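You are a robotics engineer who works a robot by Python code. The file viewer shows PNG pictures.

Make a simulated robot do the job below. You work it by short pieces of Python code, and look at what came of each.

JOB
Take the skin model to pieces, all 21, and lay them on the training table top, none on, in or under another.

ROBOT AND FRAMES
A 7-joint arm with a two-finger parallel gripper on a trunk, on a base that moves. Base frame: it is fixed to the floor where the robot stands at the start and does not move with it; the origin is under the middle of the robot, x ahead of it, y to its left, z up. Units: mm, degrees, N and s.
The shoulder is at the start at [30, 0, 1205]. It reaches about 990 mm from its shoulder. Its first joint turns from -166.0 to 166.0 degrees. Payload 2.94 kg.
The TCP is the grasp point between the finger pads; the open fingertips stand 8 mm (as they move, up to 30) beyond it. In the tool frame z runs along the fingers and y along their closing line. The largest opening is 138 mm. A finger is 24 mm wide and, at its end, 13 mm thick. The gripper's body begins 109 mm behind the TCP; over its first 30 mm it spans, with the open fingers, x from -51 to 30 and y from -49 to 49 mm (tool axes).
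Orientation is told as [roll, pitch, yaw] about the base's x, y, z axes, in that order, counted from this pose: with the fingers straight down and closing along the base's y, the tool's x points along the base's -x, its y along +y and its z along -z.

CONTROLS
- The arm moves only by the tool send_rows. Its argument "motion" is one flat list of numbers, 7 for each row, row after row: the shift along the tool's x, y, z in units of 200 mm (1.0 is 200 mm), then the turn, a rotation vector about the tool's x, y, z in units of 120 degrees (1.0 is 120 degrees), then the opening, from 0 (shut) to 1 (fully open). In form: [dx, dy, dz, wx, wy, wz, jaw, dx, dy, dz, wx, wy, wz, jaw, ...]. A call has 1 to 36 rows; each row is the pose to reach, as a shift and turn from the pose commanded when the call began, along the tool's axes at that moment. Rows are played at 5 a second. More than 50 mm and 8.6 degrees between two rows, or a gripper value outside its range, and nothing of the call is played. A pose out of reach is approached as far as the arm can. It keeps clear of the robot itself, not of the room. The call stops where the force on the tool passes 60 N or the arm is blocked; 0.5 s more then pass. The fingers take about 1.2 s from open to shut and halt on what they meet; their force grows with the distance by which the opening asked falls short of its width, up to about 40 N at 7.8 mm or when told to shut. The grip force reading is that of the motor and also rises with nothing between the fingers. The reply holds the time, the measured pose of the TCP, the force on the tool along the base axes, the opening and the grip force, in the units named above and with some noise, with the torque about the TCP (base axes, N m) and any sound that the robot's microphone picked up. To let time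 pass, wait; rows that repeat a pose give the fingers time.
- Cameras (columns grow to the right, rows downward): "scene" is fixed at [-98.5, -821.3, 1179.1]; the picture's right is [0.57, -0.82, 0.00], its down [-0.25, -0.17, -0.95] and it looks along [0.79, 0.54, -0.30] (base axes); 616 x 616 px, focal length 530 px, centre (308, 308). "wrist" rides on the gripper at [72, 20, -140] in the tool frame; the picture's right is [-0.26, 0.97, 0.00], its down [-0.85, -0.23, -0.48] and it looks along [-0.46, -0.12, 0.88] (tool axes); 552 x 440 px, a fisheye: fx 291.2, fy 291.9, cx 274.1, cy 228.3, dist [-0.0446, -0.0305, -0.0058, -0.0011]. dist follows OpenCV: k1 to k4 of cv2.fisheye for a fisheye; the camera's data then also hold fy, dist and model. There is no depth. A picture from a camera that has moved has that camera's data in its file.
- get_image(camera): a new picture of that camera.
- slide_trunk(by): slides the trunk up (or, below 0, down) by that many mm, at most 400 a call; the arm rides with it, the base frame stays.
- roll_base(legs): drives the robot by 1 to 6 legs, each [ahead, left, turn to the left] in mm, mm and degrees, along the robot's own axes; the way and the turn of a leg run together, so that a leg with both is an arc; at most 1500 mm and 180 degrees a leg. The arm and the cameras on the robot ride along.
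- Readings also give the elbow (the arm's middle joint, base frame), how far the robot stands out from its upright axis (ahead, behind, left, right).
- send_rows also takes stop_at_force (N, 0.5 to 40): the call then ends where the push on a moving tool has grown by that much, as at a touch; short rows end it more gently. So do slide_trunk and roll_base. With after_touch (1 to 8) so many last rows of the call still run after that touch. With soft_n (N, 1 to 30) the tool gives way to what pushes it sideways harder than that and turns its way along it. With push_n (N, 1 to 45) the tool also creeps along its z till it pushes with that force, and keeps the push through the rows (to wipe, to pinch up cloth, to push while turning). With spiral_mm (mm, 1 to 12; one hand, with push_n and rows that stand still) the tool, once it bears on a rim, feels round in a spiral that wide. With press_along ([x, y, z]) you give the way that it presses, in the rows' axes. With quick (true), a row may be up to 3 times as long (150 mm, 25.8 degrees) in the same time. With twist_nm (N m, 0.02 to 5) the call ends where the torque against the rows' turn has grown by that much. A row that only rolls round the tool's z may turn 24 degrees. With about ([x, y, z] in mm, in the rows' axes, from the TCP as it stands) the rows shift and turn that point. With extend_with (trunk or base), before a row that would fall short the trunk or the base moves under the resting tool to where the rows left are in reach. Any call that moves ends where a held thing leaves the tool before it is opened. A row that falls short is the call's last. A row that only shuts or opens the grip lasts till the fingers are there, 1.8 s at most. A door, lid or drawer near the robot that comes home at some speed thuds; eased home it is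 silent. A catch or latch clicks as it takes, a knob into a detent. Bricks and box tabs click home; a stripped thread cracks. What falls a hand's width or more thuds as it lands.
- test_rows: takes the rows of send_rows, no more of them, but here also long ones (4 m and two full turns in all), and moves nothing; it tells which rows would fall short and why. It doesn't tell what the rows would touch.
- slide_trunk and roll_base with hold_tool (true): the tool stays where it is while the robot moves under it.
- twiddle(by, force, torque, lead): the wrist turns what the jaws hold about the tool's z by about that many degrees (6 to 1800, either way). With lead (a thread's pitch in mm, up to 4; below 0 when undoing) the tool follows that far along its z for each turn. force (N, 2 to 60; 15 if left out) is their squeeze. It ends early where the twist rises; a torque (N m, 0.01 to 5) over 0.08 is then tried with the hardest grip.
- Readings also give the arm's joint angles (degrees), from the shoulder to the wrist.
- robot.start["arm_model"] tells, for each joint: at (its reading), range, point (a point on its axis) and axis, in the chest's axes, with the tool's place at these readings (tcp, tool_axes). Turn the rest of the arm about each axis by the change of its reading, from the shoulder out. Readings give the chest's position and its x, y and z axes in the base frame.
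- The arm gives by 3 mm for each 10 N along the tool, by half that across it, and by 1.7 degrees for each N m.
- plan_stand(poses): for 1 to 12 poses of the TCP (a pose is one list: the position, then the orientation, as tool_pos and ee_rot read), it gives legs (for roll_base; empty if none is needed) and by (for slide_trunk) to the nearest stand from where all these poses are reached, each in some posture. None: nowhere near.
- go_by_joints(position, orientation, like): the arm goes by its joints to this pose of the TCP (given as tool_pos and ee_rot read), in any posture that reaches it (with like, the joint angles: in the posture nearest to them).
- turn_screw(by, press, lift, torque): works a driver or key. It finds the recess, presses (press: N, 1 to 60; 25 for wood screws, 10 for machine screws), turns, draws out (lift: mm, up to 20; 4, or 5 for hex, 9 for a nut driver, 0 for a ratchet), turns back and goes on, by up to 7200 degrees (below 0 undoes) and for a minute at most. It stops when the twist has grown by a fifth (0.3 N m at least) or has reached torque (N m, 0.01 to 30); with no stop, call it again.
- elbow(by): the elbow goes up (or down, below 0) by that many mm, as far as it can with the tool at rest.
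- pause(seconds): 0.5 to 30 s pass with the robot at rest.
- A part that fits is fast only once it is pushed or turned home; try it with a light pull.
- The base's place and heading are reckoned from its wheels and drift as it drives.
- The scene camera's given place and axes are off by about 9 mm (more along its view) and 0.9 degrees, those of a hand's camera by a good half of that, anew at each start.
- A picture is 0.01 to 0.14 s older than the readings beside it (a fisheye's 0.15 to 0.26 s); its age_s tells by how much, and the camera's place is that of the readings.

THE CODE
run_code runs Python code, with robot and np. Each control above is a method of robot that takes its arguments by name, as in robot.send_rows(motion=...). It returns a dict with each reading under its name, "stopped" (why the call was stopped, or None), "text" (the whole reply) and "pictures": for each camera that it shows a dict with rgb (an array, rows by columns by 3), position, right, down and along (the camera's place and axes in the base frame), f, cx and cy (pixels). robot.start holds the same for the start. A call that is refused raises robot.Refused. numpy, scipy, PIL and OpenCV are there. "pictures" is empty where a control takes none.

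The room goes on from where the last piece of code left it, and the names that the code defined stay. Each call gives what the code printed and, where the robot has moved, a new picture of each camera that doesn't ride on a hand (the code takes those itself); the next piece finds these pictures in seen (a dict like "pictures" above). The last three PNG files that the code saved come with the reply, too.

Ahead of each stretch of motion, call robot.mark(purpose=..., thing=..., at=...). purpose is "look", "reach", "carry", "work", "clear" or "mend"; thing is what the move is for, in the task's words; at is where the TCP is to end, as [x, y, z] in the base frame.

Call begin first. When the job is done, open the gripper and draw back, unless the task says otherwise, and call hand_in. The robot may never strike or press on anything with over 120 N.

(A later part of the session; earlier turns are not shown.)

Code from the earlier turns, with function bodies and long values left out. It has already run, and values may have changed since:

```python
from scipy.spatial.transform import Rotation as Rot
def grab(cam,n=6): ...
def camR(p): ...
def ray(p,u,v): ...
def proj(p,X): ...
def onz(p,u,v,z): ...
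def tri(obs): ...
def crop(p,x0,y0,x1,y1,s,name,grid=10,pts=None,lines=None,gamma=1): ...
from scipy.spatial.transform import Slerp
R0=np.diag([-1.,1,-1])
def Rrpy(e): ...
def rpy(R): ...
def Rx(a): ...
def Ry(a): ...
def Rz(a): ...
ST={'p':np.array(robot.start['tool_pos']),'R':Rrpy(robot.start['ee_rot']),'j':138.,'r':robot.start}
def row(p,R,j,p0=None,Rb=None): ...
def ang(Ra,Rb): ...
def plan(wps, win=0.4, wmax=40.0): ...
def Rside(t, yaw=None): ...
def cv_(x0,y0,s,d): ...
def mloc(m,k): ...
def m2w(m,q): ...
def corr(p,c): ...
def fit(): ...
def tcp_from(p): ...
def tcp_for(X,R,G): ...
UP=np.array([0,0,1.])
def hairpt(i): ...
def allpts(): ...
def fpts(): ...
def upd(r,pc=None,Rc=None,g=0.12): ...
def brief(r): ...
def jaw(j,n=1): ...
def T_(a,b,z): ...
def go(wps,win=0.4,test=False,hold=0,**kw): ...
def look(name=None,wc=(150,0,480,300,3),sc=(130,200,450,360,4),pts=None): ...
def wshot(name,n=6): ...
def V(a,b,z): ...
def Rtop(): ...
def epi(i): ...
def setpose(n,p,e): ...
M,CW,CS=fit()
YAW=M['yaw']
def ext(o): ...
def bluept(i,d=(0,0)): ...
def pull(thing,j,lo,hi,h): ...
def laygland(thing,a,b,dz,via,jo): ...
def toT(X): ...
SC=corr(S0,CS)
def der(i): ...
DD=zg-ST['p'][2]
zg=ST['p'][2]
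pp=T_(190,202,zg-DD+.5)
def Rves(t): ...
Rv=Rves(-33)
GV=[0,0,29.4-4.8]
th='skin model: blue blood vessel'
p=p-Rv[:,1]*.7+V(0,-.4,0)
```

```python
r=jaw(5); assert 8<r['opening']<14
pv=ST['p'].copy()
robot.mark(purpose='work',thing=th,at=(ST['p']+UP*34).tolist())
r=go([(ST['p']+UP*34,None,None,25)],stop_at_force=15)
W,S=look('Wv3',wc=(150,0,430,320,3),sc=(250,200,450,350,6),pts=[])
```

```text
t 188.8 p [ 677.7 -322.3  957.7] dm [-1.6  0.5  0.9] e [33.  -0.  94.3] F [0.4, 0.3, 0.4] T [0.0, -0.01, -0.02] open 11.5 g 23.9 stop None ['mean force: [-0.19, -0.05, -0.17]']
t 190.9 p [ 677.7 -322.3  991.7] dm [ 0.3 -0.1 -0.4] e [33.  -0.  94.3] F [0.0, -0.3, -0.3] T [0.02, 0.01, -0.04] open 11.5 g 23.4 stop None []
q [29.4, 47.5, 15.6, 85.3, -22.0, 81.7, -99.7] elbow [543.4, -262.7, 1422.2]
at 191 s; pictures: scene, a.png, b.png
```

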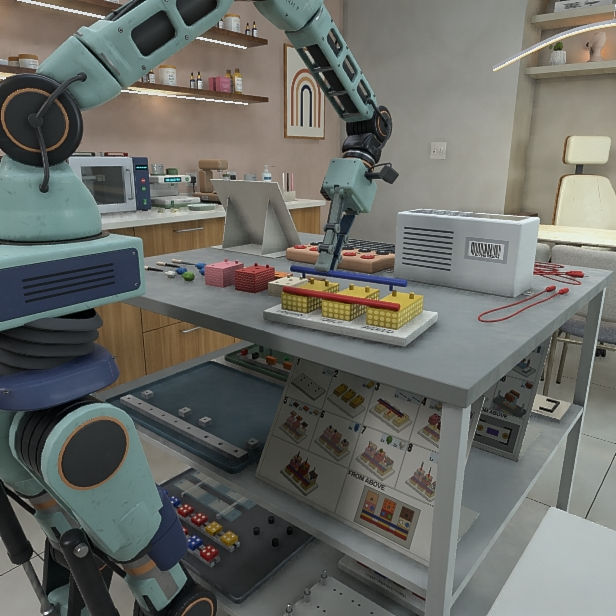

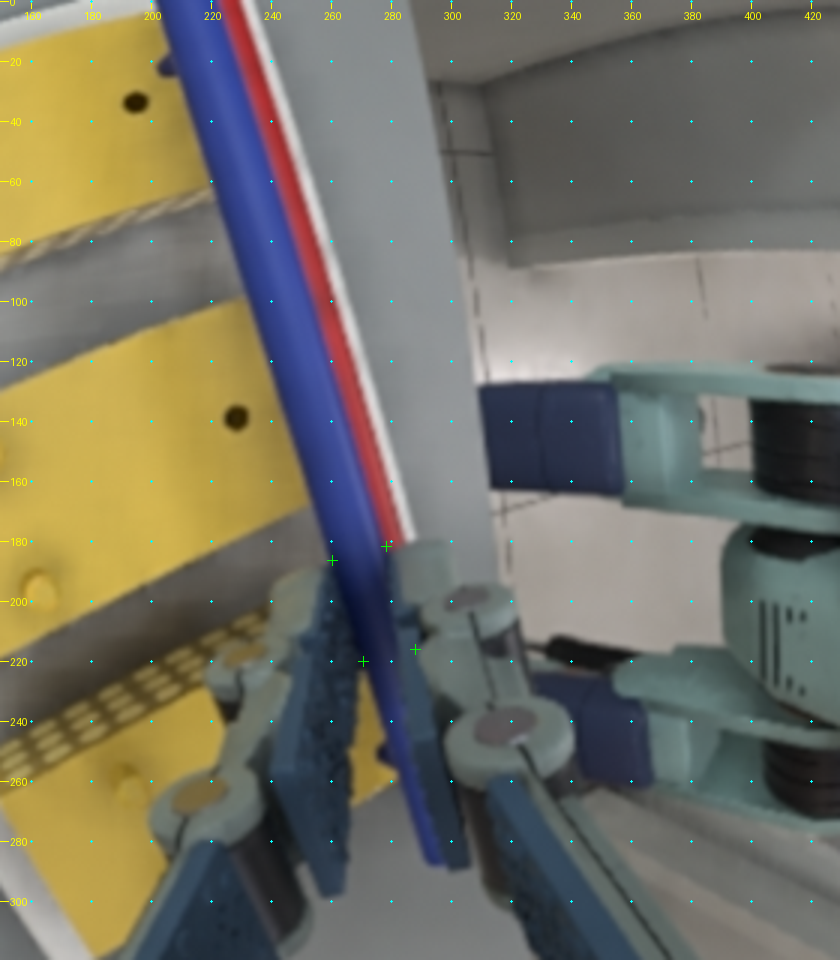

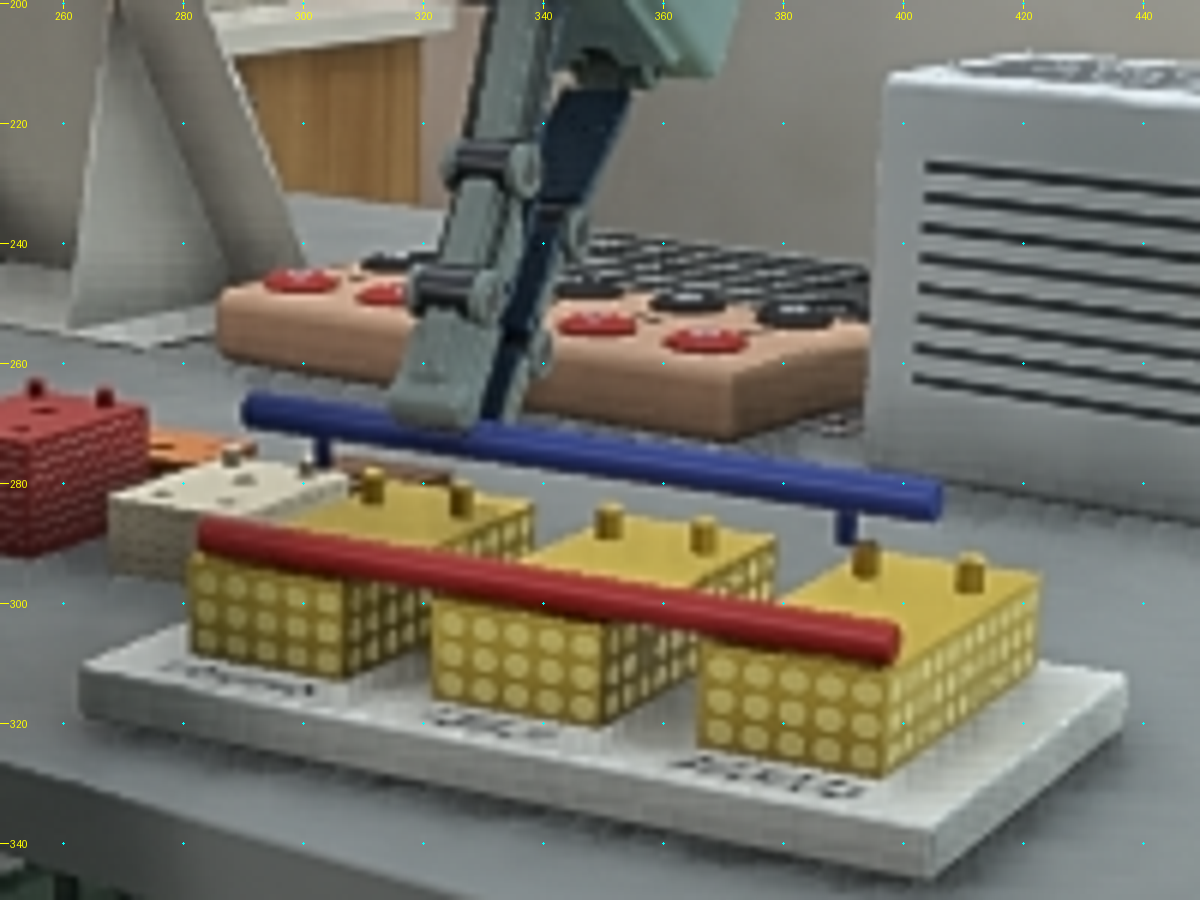

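```python
Rw=Rves(22)
def layvessel(th,a):
    pp=tcp_for(T_(a,42,892.7),Rw,GV)
    robot.mark(purpose='carry',thing=th,at=pp.tolist())
    via=T_(min(175,a-15),42,ST['p'][2]+5)
    r=go([(via,Rves(0),None,180),(pp+UP*32,Rw,None,160),(pp+UP*6,None,None,80),(pp,None,None,18)]); assert not r['stopped']
    robot.mark(purpose='clear',thing=th,at=(ST['p']+UP*35).tolist())
    jaw(19,2)
    W=wshot('rel'); crop(W,100,0,450,320,3,'c.png',grid=0)
layvessel(th,290)
th='skin model: red blood vessel'
p=pv+V(M['av1']-M['av2']+.3,.6,0)
robot.mark(purpose='reach',thing=th,at=p.tolist())
go([(ST['p']-Rw[:,2]*30,None,22,70),(T_(185,42,1000),Rves(-3),None,180),(p-Rv[:,2]*44,Rv,None,180),(p-Rv[:,2]*10,None,None,70),(p,None,None,30)])
W,S=look('Wv4',wc=(150,40,430,320,4),sc=(250,200,480,350,5),pts=[m2w(M,[a,b,937.2]) for a in (M['av1'],) for b in (-108.6,-42,0,42,108.6)])
```

```text
t 193.9 p [ 888.3 -306.   915.5] dm [1.1 0.7 0.1] e [-22.    0.   94.3] F [-0.6, -0.4, -0.1] T [-0.02, 0.01, -0.03] open 11.5 g 24.1 stop None []
t 194.7 p [ 888.4 -305.9  915.5] dm [0.9 0.6 0.1] e [-22.    0.   94.3] F [-0.5, 0.2, 0.3] T [-0.02, -0.01, -0.05] open 18.5 g 0.0 stop None ['mean force: [-0.11, -0.07, 0.03]']
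t 198.2 p [ 654.1 -323.5  957.8] dm [-1.4  0.1  0.8] e [33.  -0.  94.3] F [-0.6, 0.0, 0.3] T [0.01, 0.03, -0.02] open 21.3 g 0.1 stop None []
q [30.5, 48.0, 14.9, 91.3, -23.1, 75.2, -98.8] elbow [543.1, -266.6, 1422.5]
at 198 s; pictures: scene, c.png, a.png, b.png
```

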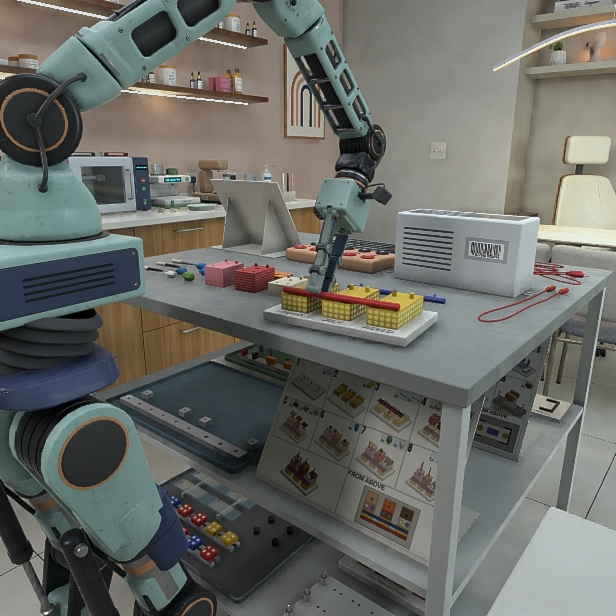

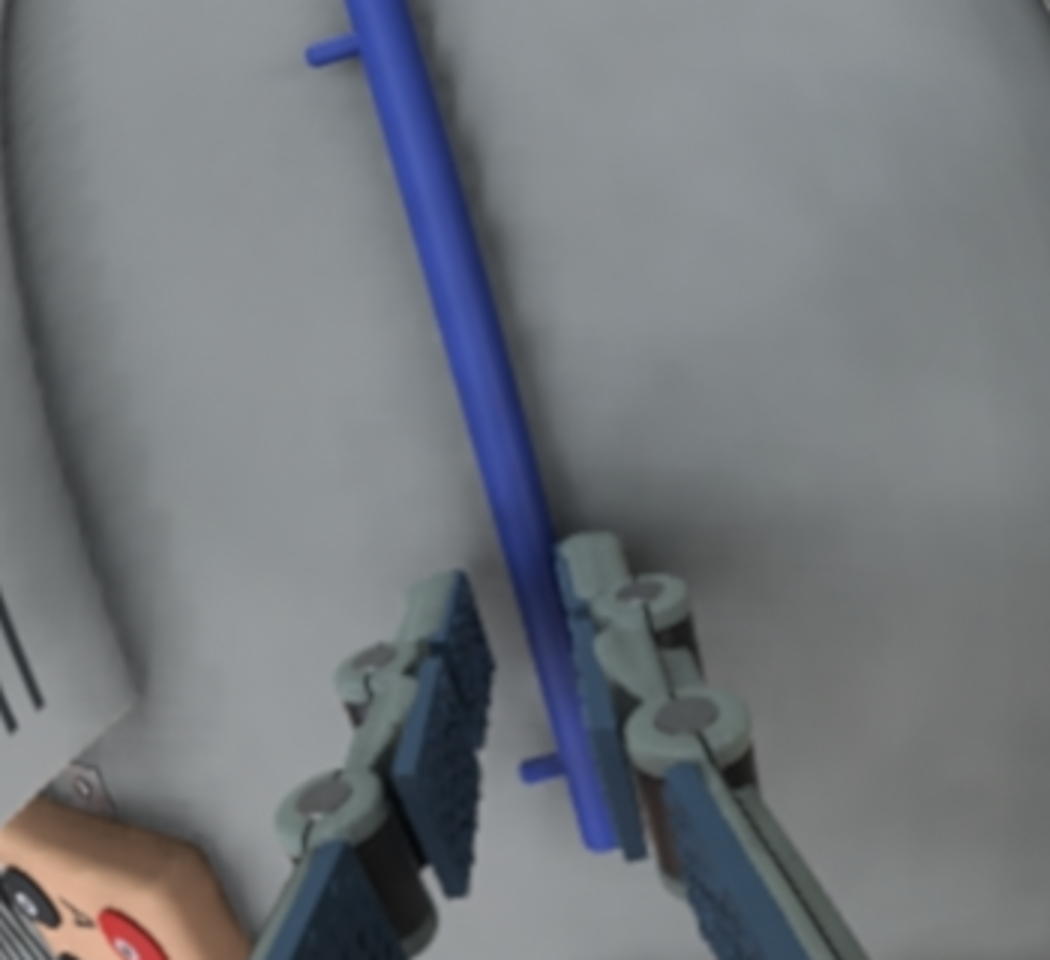

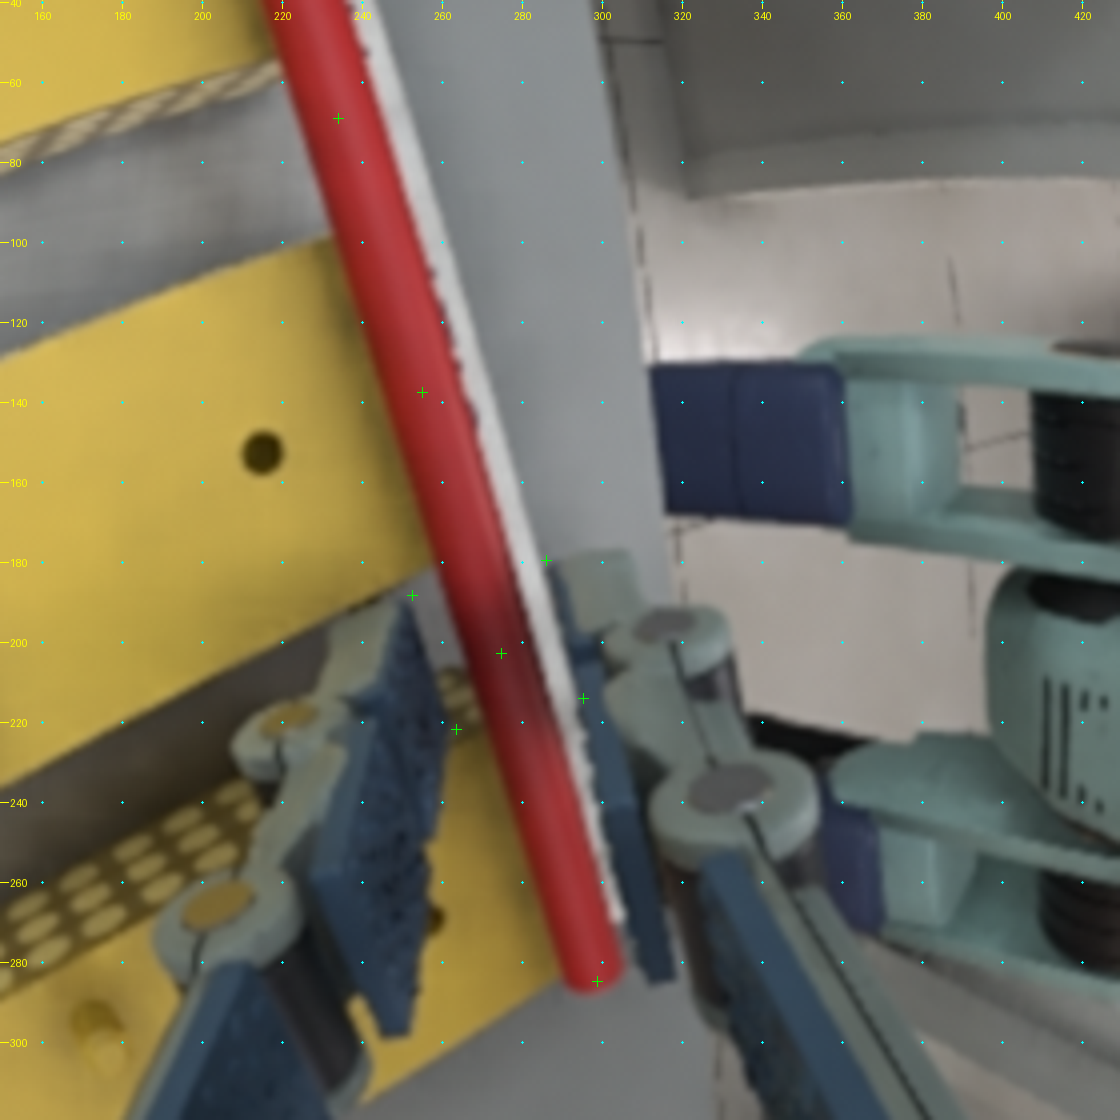

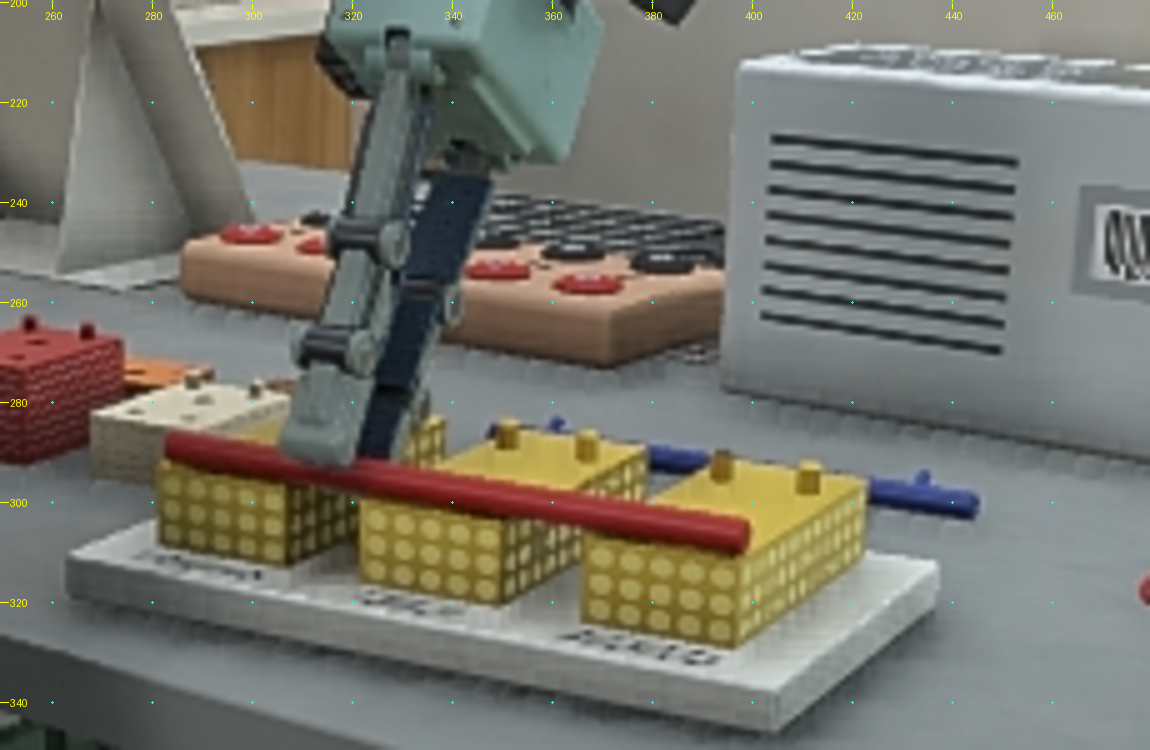

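```python
print(toT(onz(SC,444,300,886)))
pull(th,5,8,14,34)
W,S=look(wc=(150,0,430,320,3),sc=(250,200,480,350,5),pts=[])
```

```text
[ 290.4 -106.1  886. ]
t 199.4 p [ 654.  -323.5  957.9] dm [-0.7 -0.1  0.5] e [33.  -0.  94.3] F [-0.1, -0.1, 0.8] T [0.03, 0.01, 0.01] open 11.9 g 23.4 stop None ['mean force: [-0.35, -0.29, 0.54]']
t 200.9 p [ 654.  -323.4  992. ] dm [0.2 0.8 0.8] e [33.  -0.1 94.3] F [-0.3, 0.9, -0.6] T [0.04, -0.01, 0.01] open 11.3 g 24.2 stop None []
q [30.8, 44.4, 15.5, 91.3, -22.1, 78.6, -99.8] elbow [531.9, -259.3, 1440.8]
at 201 s; pictures: scene, a.png, b.png
```

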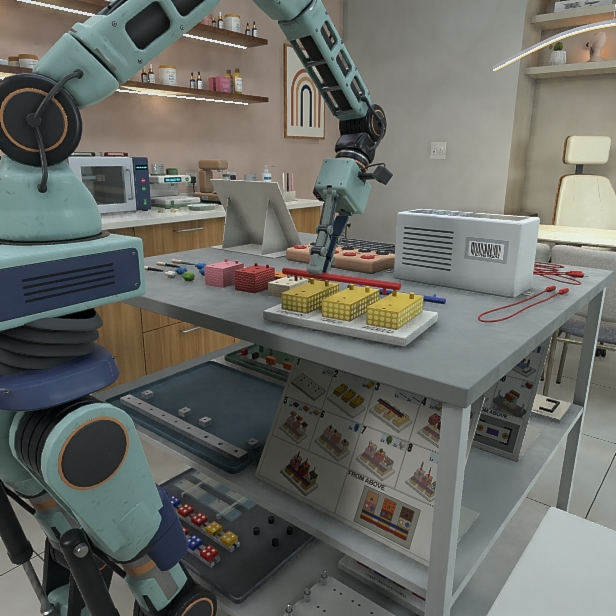

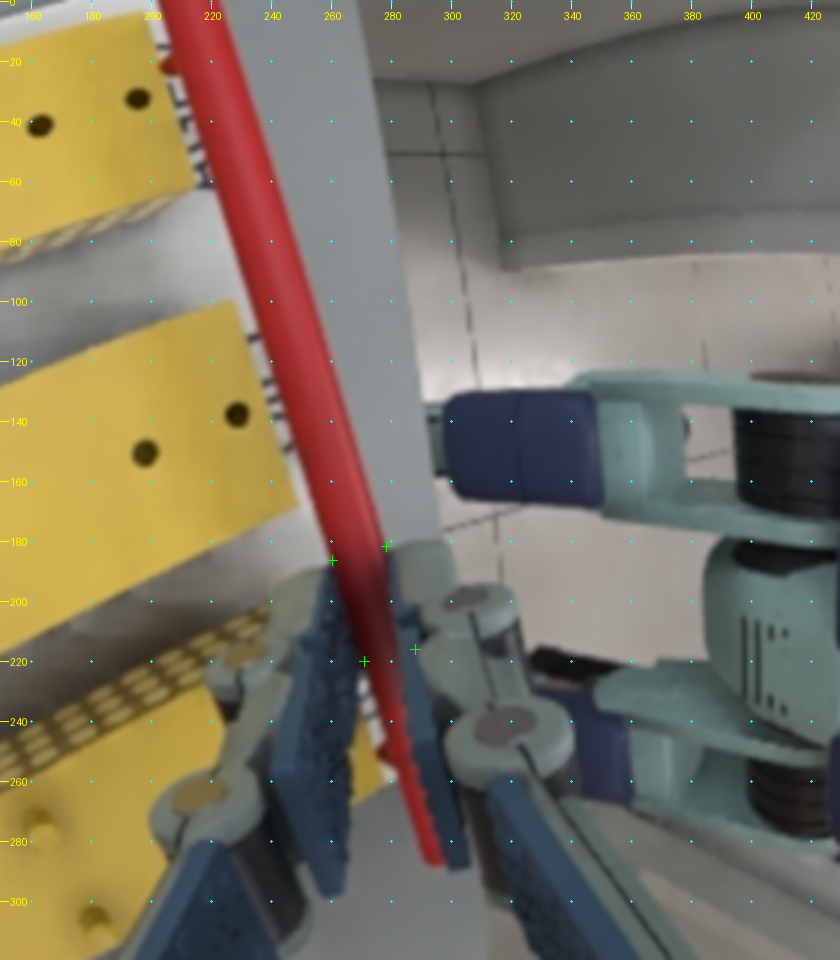

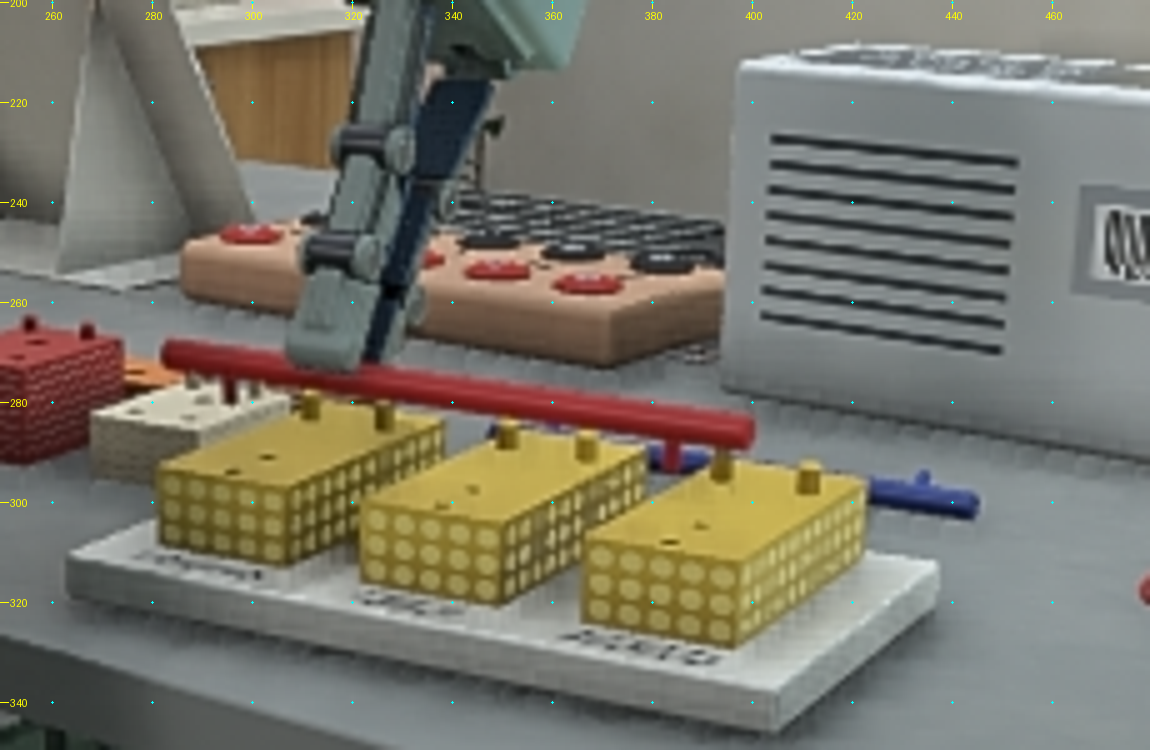

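```python
layvessel(th,228)
th='skin model: fat block of the young skin'
def fat(i): return m2w(M,[(M['af']+M['a1'])/2,(2-i)*M['P']+.9,909+28])
p=fat(1)
robot.mark(purpose='reach',thing=th,at=p.tolist())
go([(ST['p']-Rw[:,2]*30,None,24,70),(T_(185,48,990),Rz(-15)@Rves(16),36,120),(p+UP*52,Rtop(),68,180),(p,None,None,70)])
W,S=look(wc=(110,20,460,340,3),sc=(250,200,480,350,5),pts=[m2w(M,[a,(2-i)*M['P']+b,931.2]) for a in (M['af'],M['a1']) for b in (-26.75,26.75) for i in (1,2,3)])
```

```text
t 203.6 p [ 826.4 -310.8  915.6] dm [0.5 0.9 0.7] e [-22.    0.   94.3] F [0.0, 0.0, -1.4] T [0.02, -0.03, 0.01] open 11.3 g 24.3 stop None []
t 204.4 p [ 826.4 -310.7  915.6] dm [-0.3  0.8 -0.3] e [-22.1   0.1  94.3] F [-0.1, 0.2, 0.2] T [0.01, -0.01, -0.01] open 18.9 g 0.1 stop None ['mean force: [0.05, 0.09, -0.21]']
t 208.7 p [ 689.  -279.3  937. ] dm [ 0.6 -1.  -0.3] e [ 0.  -0.   4.3] F [-0.9, 0.7, -0.9] T [0.01, -0.01, -0.02] open 66.9 g 0.0 stop None []
q [18.1, 31.9, -3.3, 117.5, 3.7, 30.4, -28.2] elbow [497.4, -199.6, 1488.9]
at 209 s; pictures: scene, c.png, a.png, b.png
```

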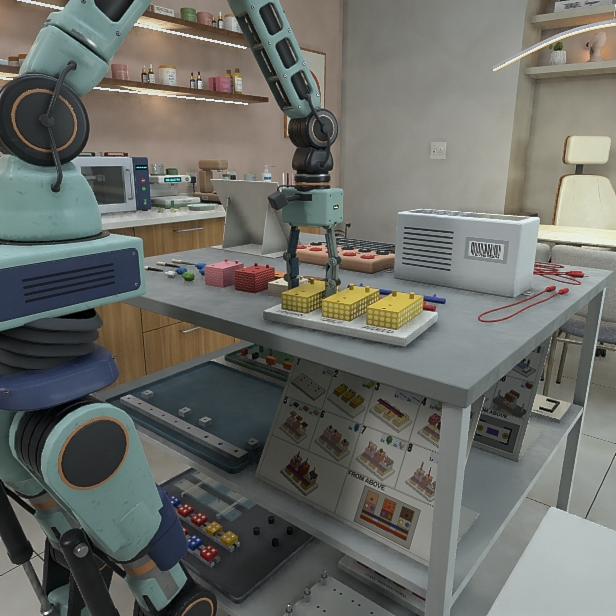

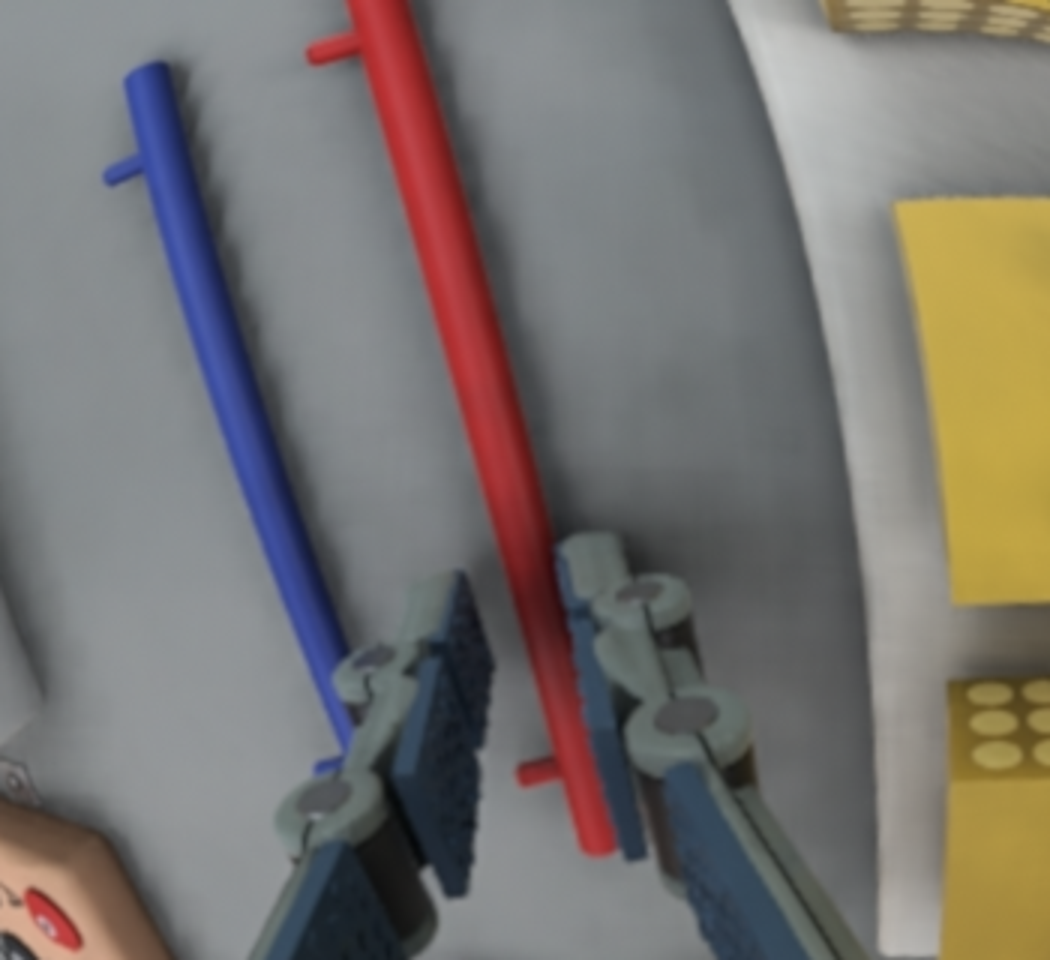

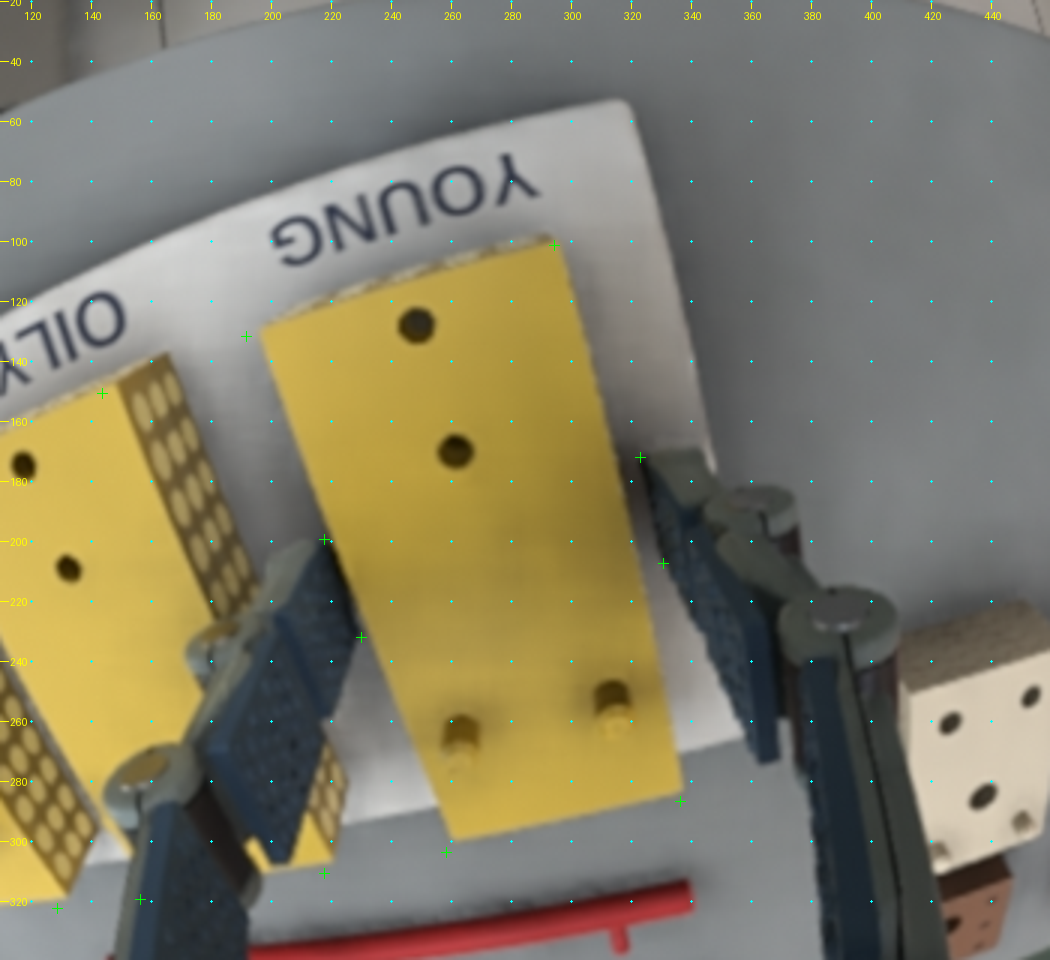

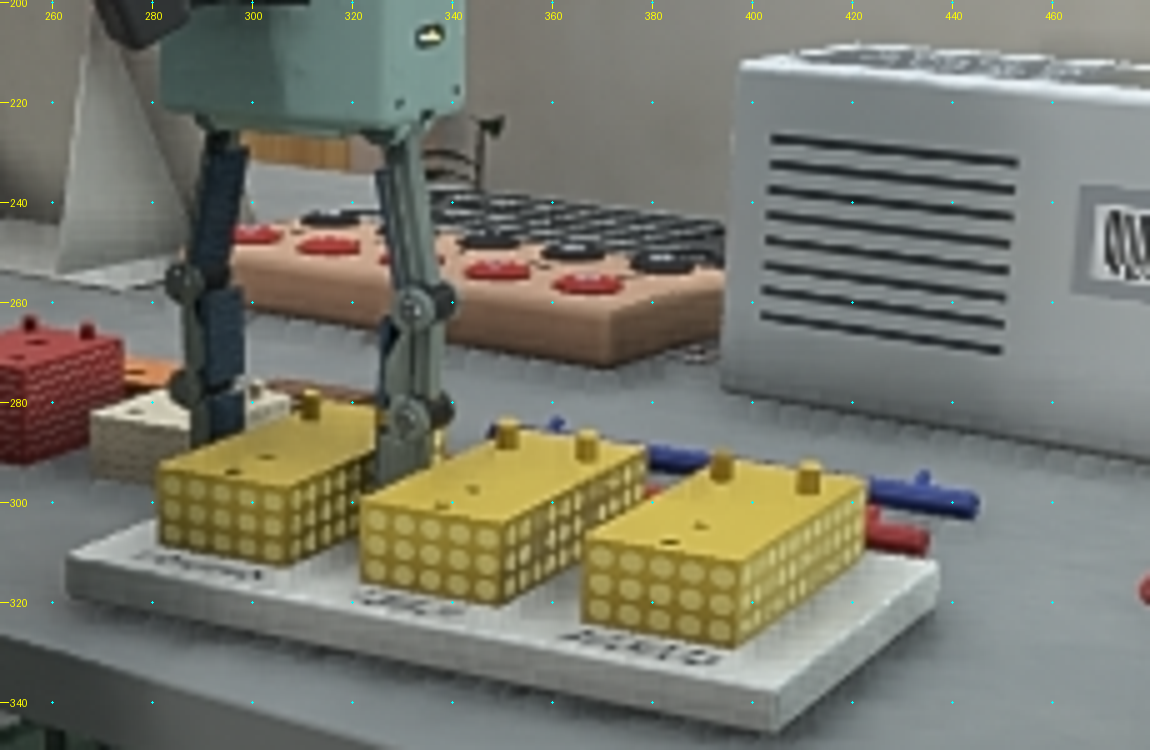

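```python
r=go([(ST['p']+V(0,.7,0),None,48,30)],win=0.2,hold=2); assert 51<r['opening']<56
zg=ST['p'][2]
robot.mark(purpose='work',thing=th,at=(ST['p']+UP*26).tolist())
r=go([(ST['p']+UP*26,None,None,25)],stop_at_force=15)
fp=[m2w(M,[a,(2-i)*M['P']+b,930]) for a in (M['af'],M['a1']) for b in (-26.75,26.75) for i in (1,2,3)]
look(wc=(60,0,550,340,2),sc=(180,200,450,350,5),pts=fp);
print(toT(onz(SC,150,299.5,881)),toT(onz(SC,260,330,881)),toT(onz(SC,467,389,881)))
```

```text
t 210.1 p [ 689.  -278.9  936.9] dm [ 0.4 -1.6 -0.2] e [ 0.  -0.1  4.3] F [0.4, 0.5, -0.1] T [0.04, -0.07, 0.0] open 53.5 g 23.9 stop None ['mean force: [-0.5, 0.36, 0.31]']
t 212.2 p [ 689.1 -278.9  963. ] dm [ 0.4 -0.2  0.6] e [ 0.  -0.1  4.3] F [-0.5, 0.1, -2.3] T [0.02, -0.03, 0.0] open 53.5 g 24.1 stop None []
q [17.7, 28.5, -3.6, 117.3, 3.3, 34.0, -27.7] elbow [481.1, -193.6, 1509.7]
[ -7.6 408.2 881. ] [-47.6 105.3 881. ] [-100.  -255.2  881. ]
at 212 s; pictures: scene, a.png, b.png
```

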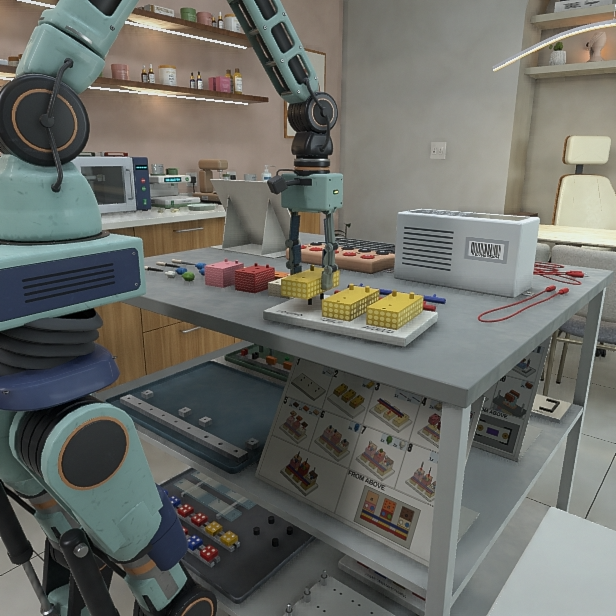

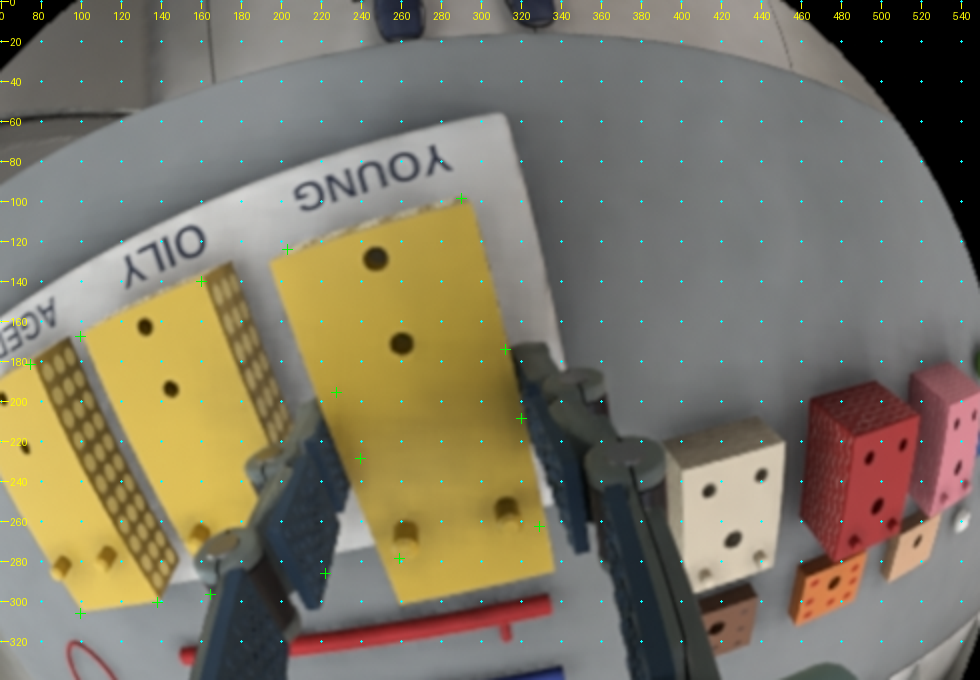

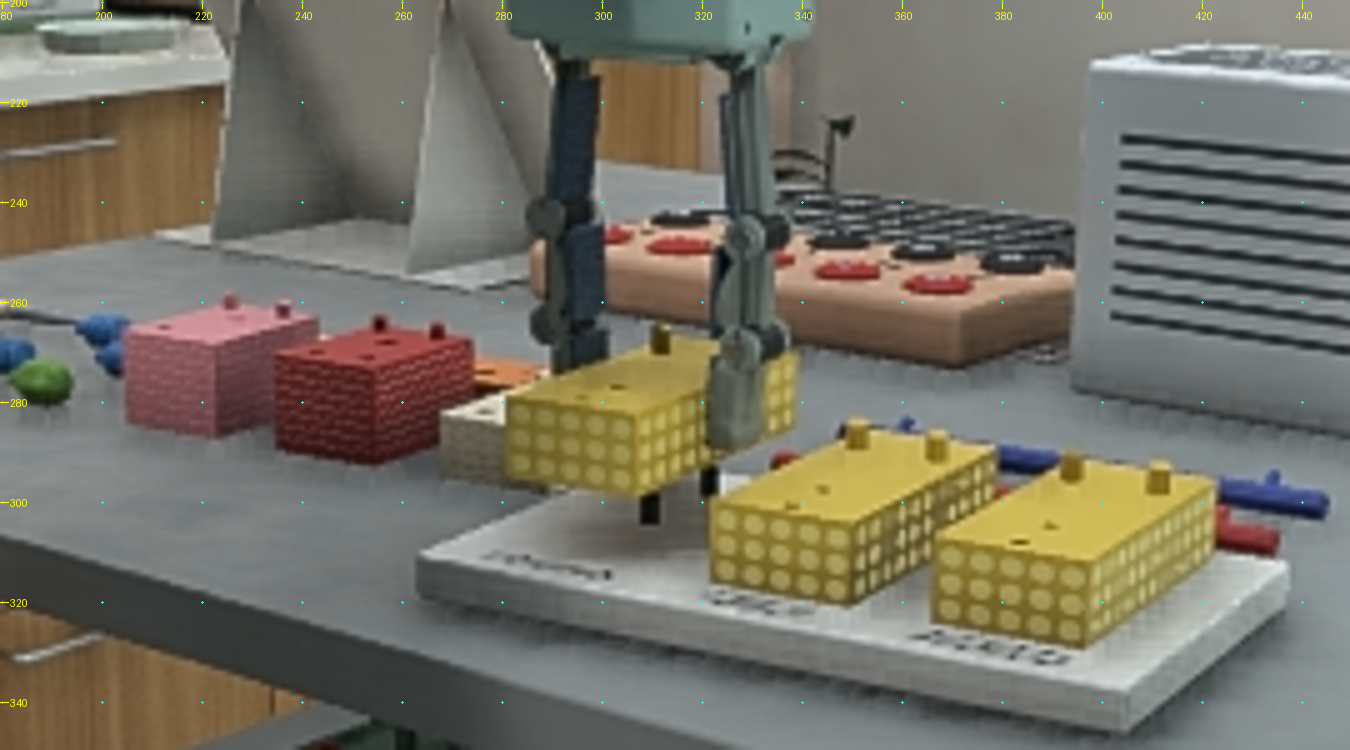

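```python
pp=T_(73,378,zg-19.5)
robot.mark(purpose='carry',thing=th,at=pp.tolist())
go([(ST['p']+V(-12,65,3),None,None,180),(pp+UP*32,None,None,220),(pp+UP*3,None,None,70)])
r=go([(pp-UP*6,None,None,6)],win=0.2,stop_at_force=2.5)
DF=zg-ST['p'][2]; print(DF)
look(wc=(0,0,552,400,2),sc=(130,200,450,350,4),pts=[]);
```

```text
t 214.9 p [654.7  12.6 920.3] dm [ 0.1  0.3 -0.7] e [ 0.  -0.1  4.3] F [0.9, 0.1, -1.3] T [-0.02, 0.0, 0.0] open 53.5 g 23.6 stop None []
t 216.5 p [654.7  12.6 916.8] dm [-0.5 -0.7  0. ] e [ 0.  -0.1  4.3] F [0.5, 0.5, -0.9] T [0.03, 0.01, -0.01] open 53.5 g 23.9 stop stopped in row 5: the force on the tool changed by as much as was asked; the commanded pose now lies on the row's line, as far along as the tool got ["stopped in row 5: the force on the tool changed by as much as was asked; the commanded pose now lies on the row's line, as far along as the tool got"]
20.096968381100965
q [-22.4, 31.4, -1.6, 124.5, 1.9, 23.8, 15.2] elbow [490.3, -49.9, 1496.3]
at 217 s; pictures: scene, a.png, b.png
```

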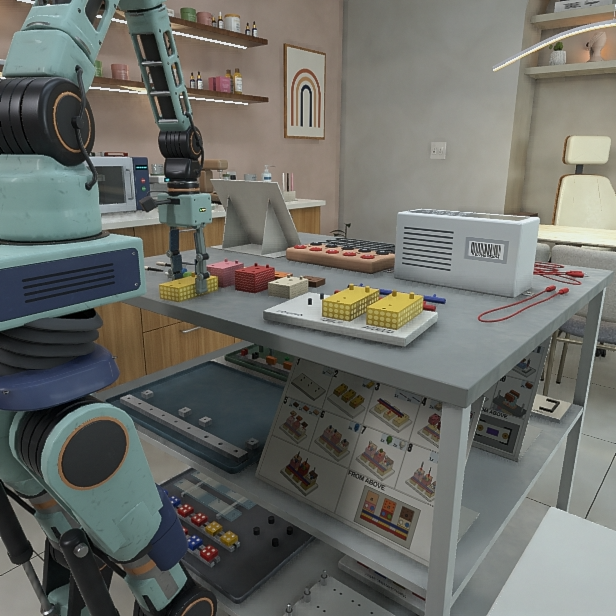

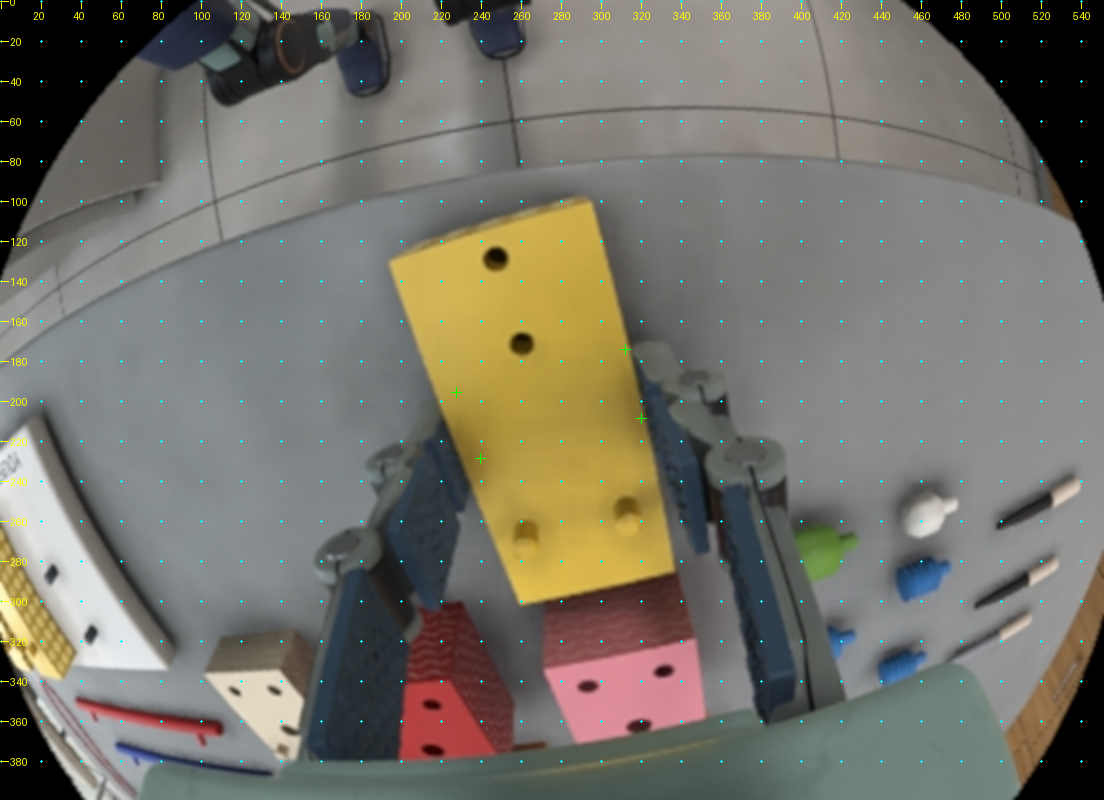

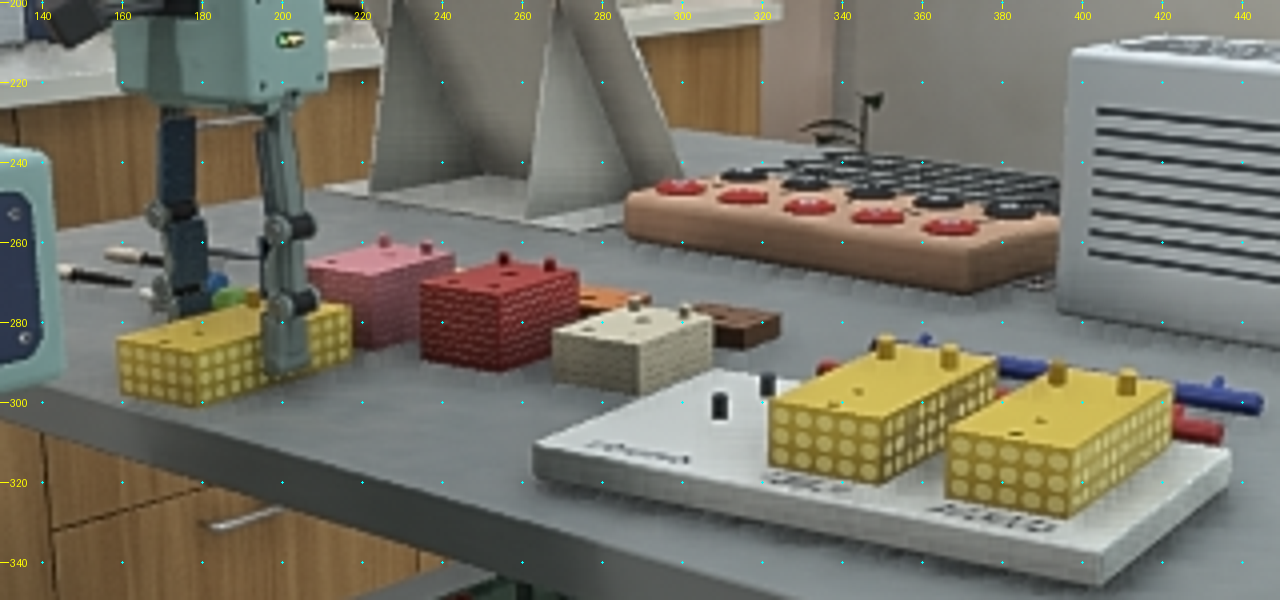

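```python
robot.mark(purpose='clear',thing=th,at=(ST['p']+UP*46).tolist())
jaw(68)
th='skin model: fat block of the oily skin'
p=fat(2)+V(0,.3,0)
robot.mark(purpose='reach',thing=th,at=p.tolist())
go([(ST['p']+UP*46,None,None,90),(p+V(-2,75,48),None,None,230),(p+UP*45,Rtop(),None,200),(p,None,None,70)])
zg=ST['p'][2]
pull(th,48,51,56,28)
look(wc=(60,0,550,340,2),pts=fp);
```

```text
t 217.5 p [654.6  12.5 916.8] dm [-0.4 -0.5  0. ] e [ 0.  -0.1  4.3] F [-0.1, 0.2, 1.2] T [-0.01, 0.03, -0.01] open 68.4 g 0.1 stop None ['mean force: [-0.07, -0.03, -0.44]']
t 221.2 p [ 695.4 -362.2  936.9] dm [ 1.  -0.3 -0.4] e [-0.   0.   4.3] F [-0.3, 0.0, 0.5] T [0.0, 0.0, 0.01] open 68.4 g 0.1 stop None []
t 222.4 p [ 695.5 -362.3  937. ] dm [ 0.7 -0.8  0.3] e [-0.1  0.   4.3] F [-0.3, -1.4, 0.3] T [0.03, -0.12, 0.02] open 53.5 g 23.7 stop None ['mean force: [0.01, -0.99, 0.4]']
t 223.9 p [ 695.6 -362.4  964.9] dm [ 0.5 -0.2 -0.5] e [-0.1  0.   4.3] F [0.6, -0.4, -1.9] T [0.03, 0.02, -0.01] open 53.5 g 23.7 stop None []
q [25.8, 32.8, -5.0, 108.6, 3.9, 38.5, -37.1] elbow [489.1, -227.2, 1492.0]
at 224 s; pictures: scene, a.png, b.png
```

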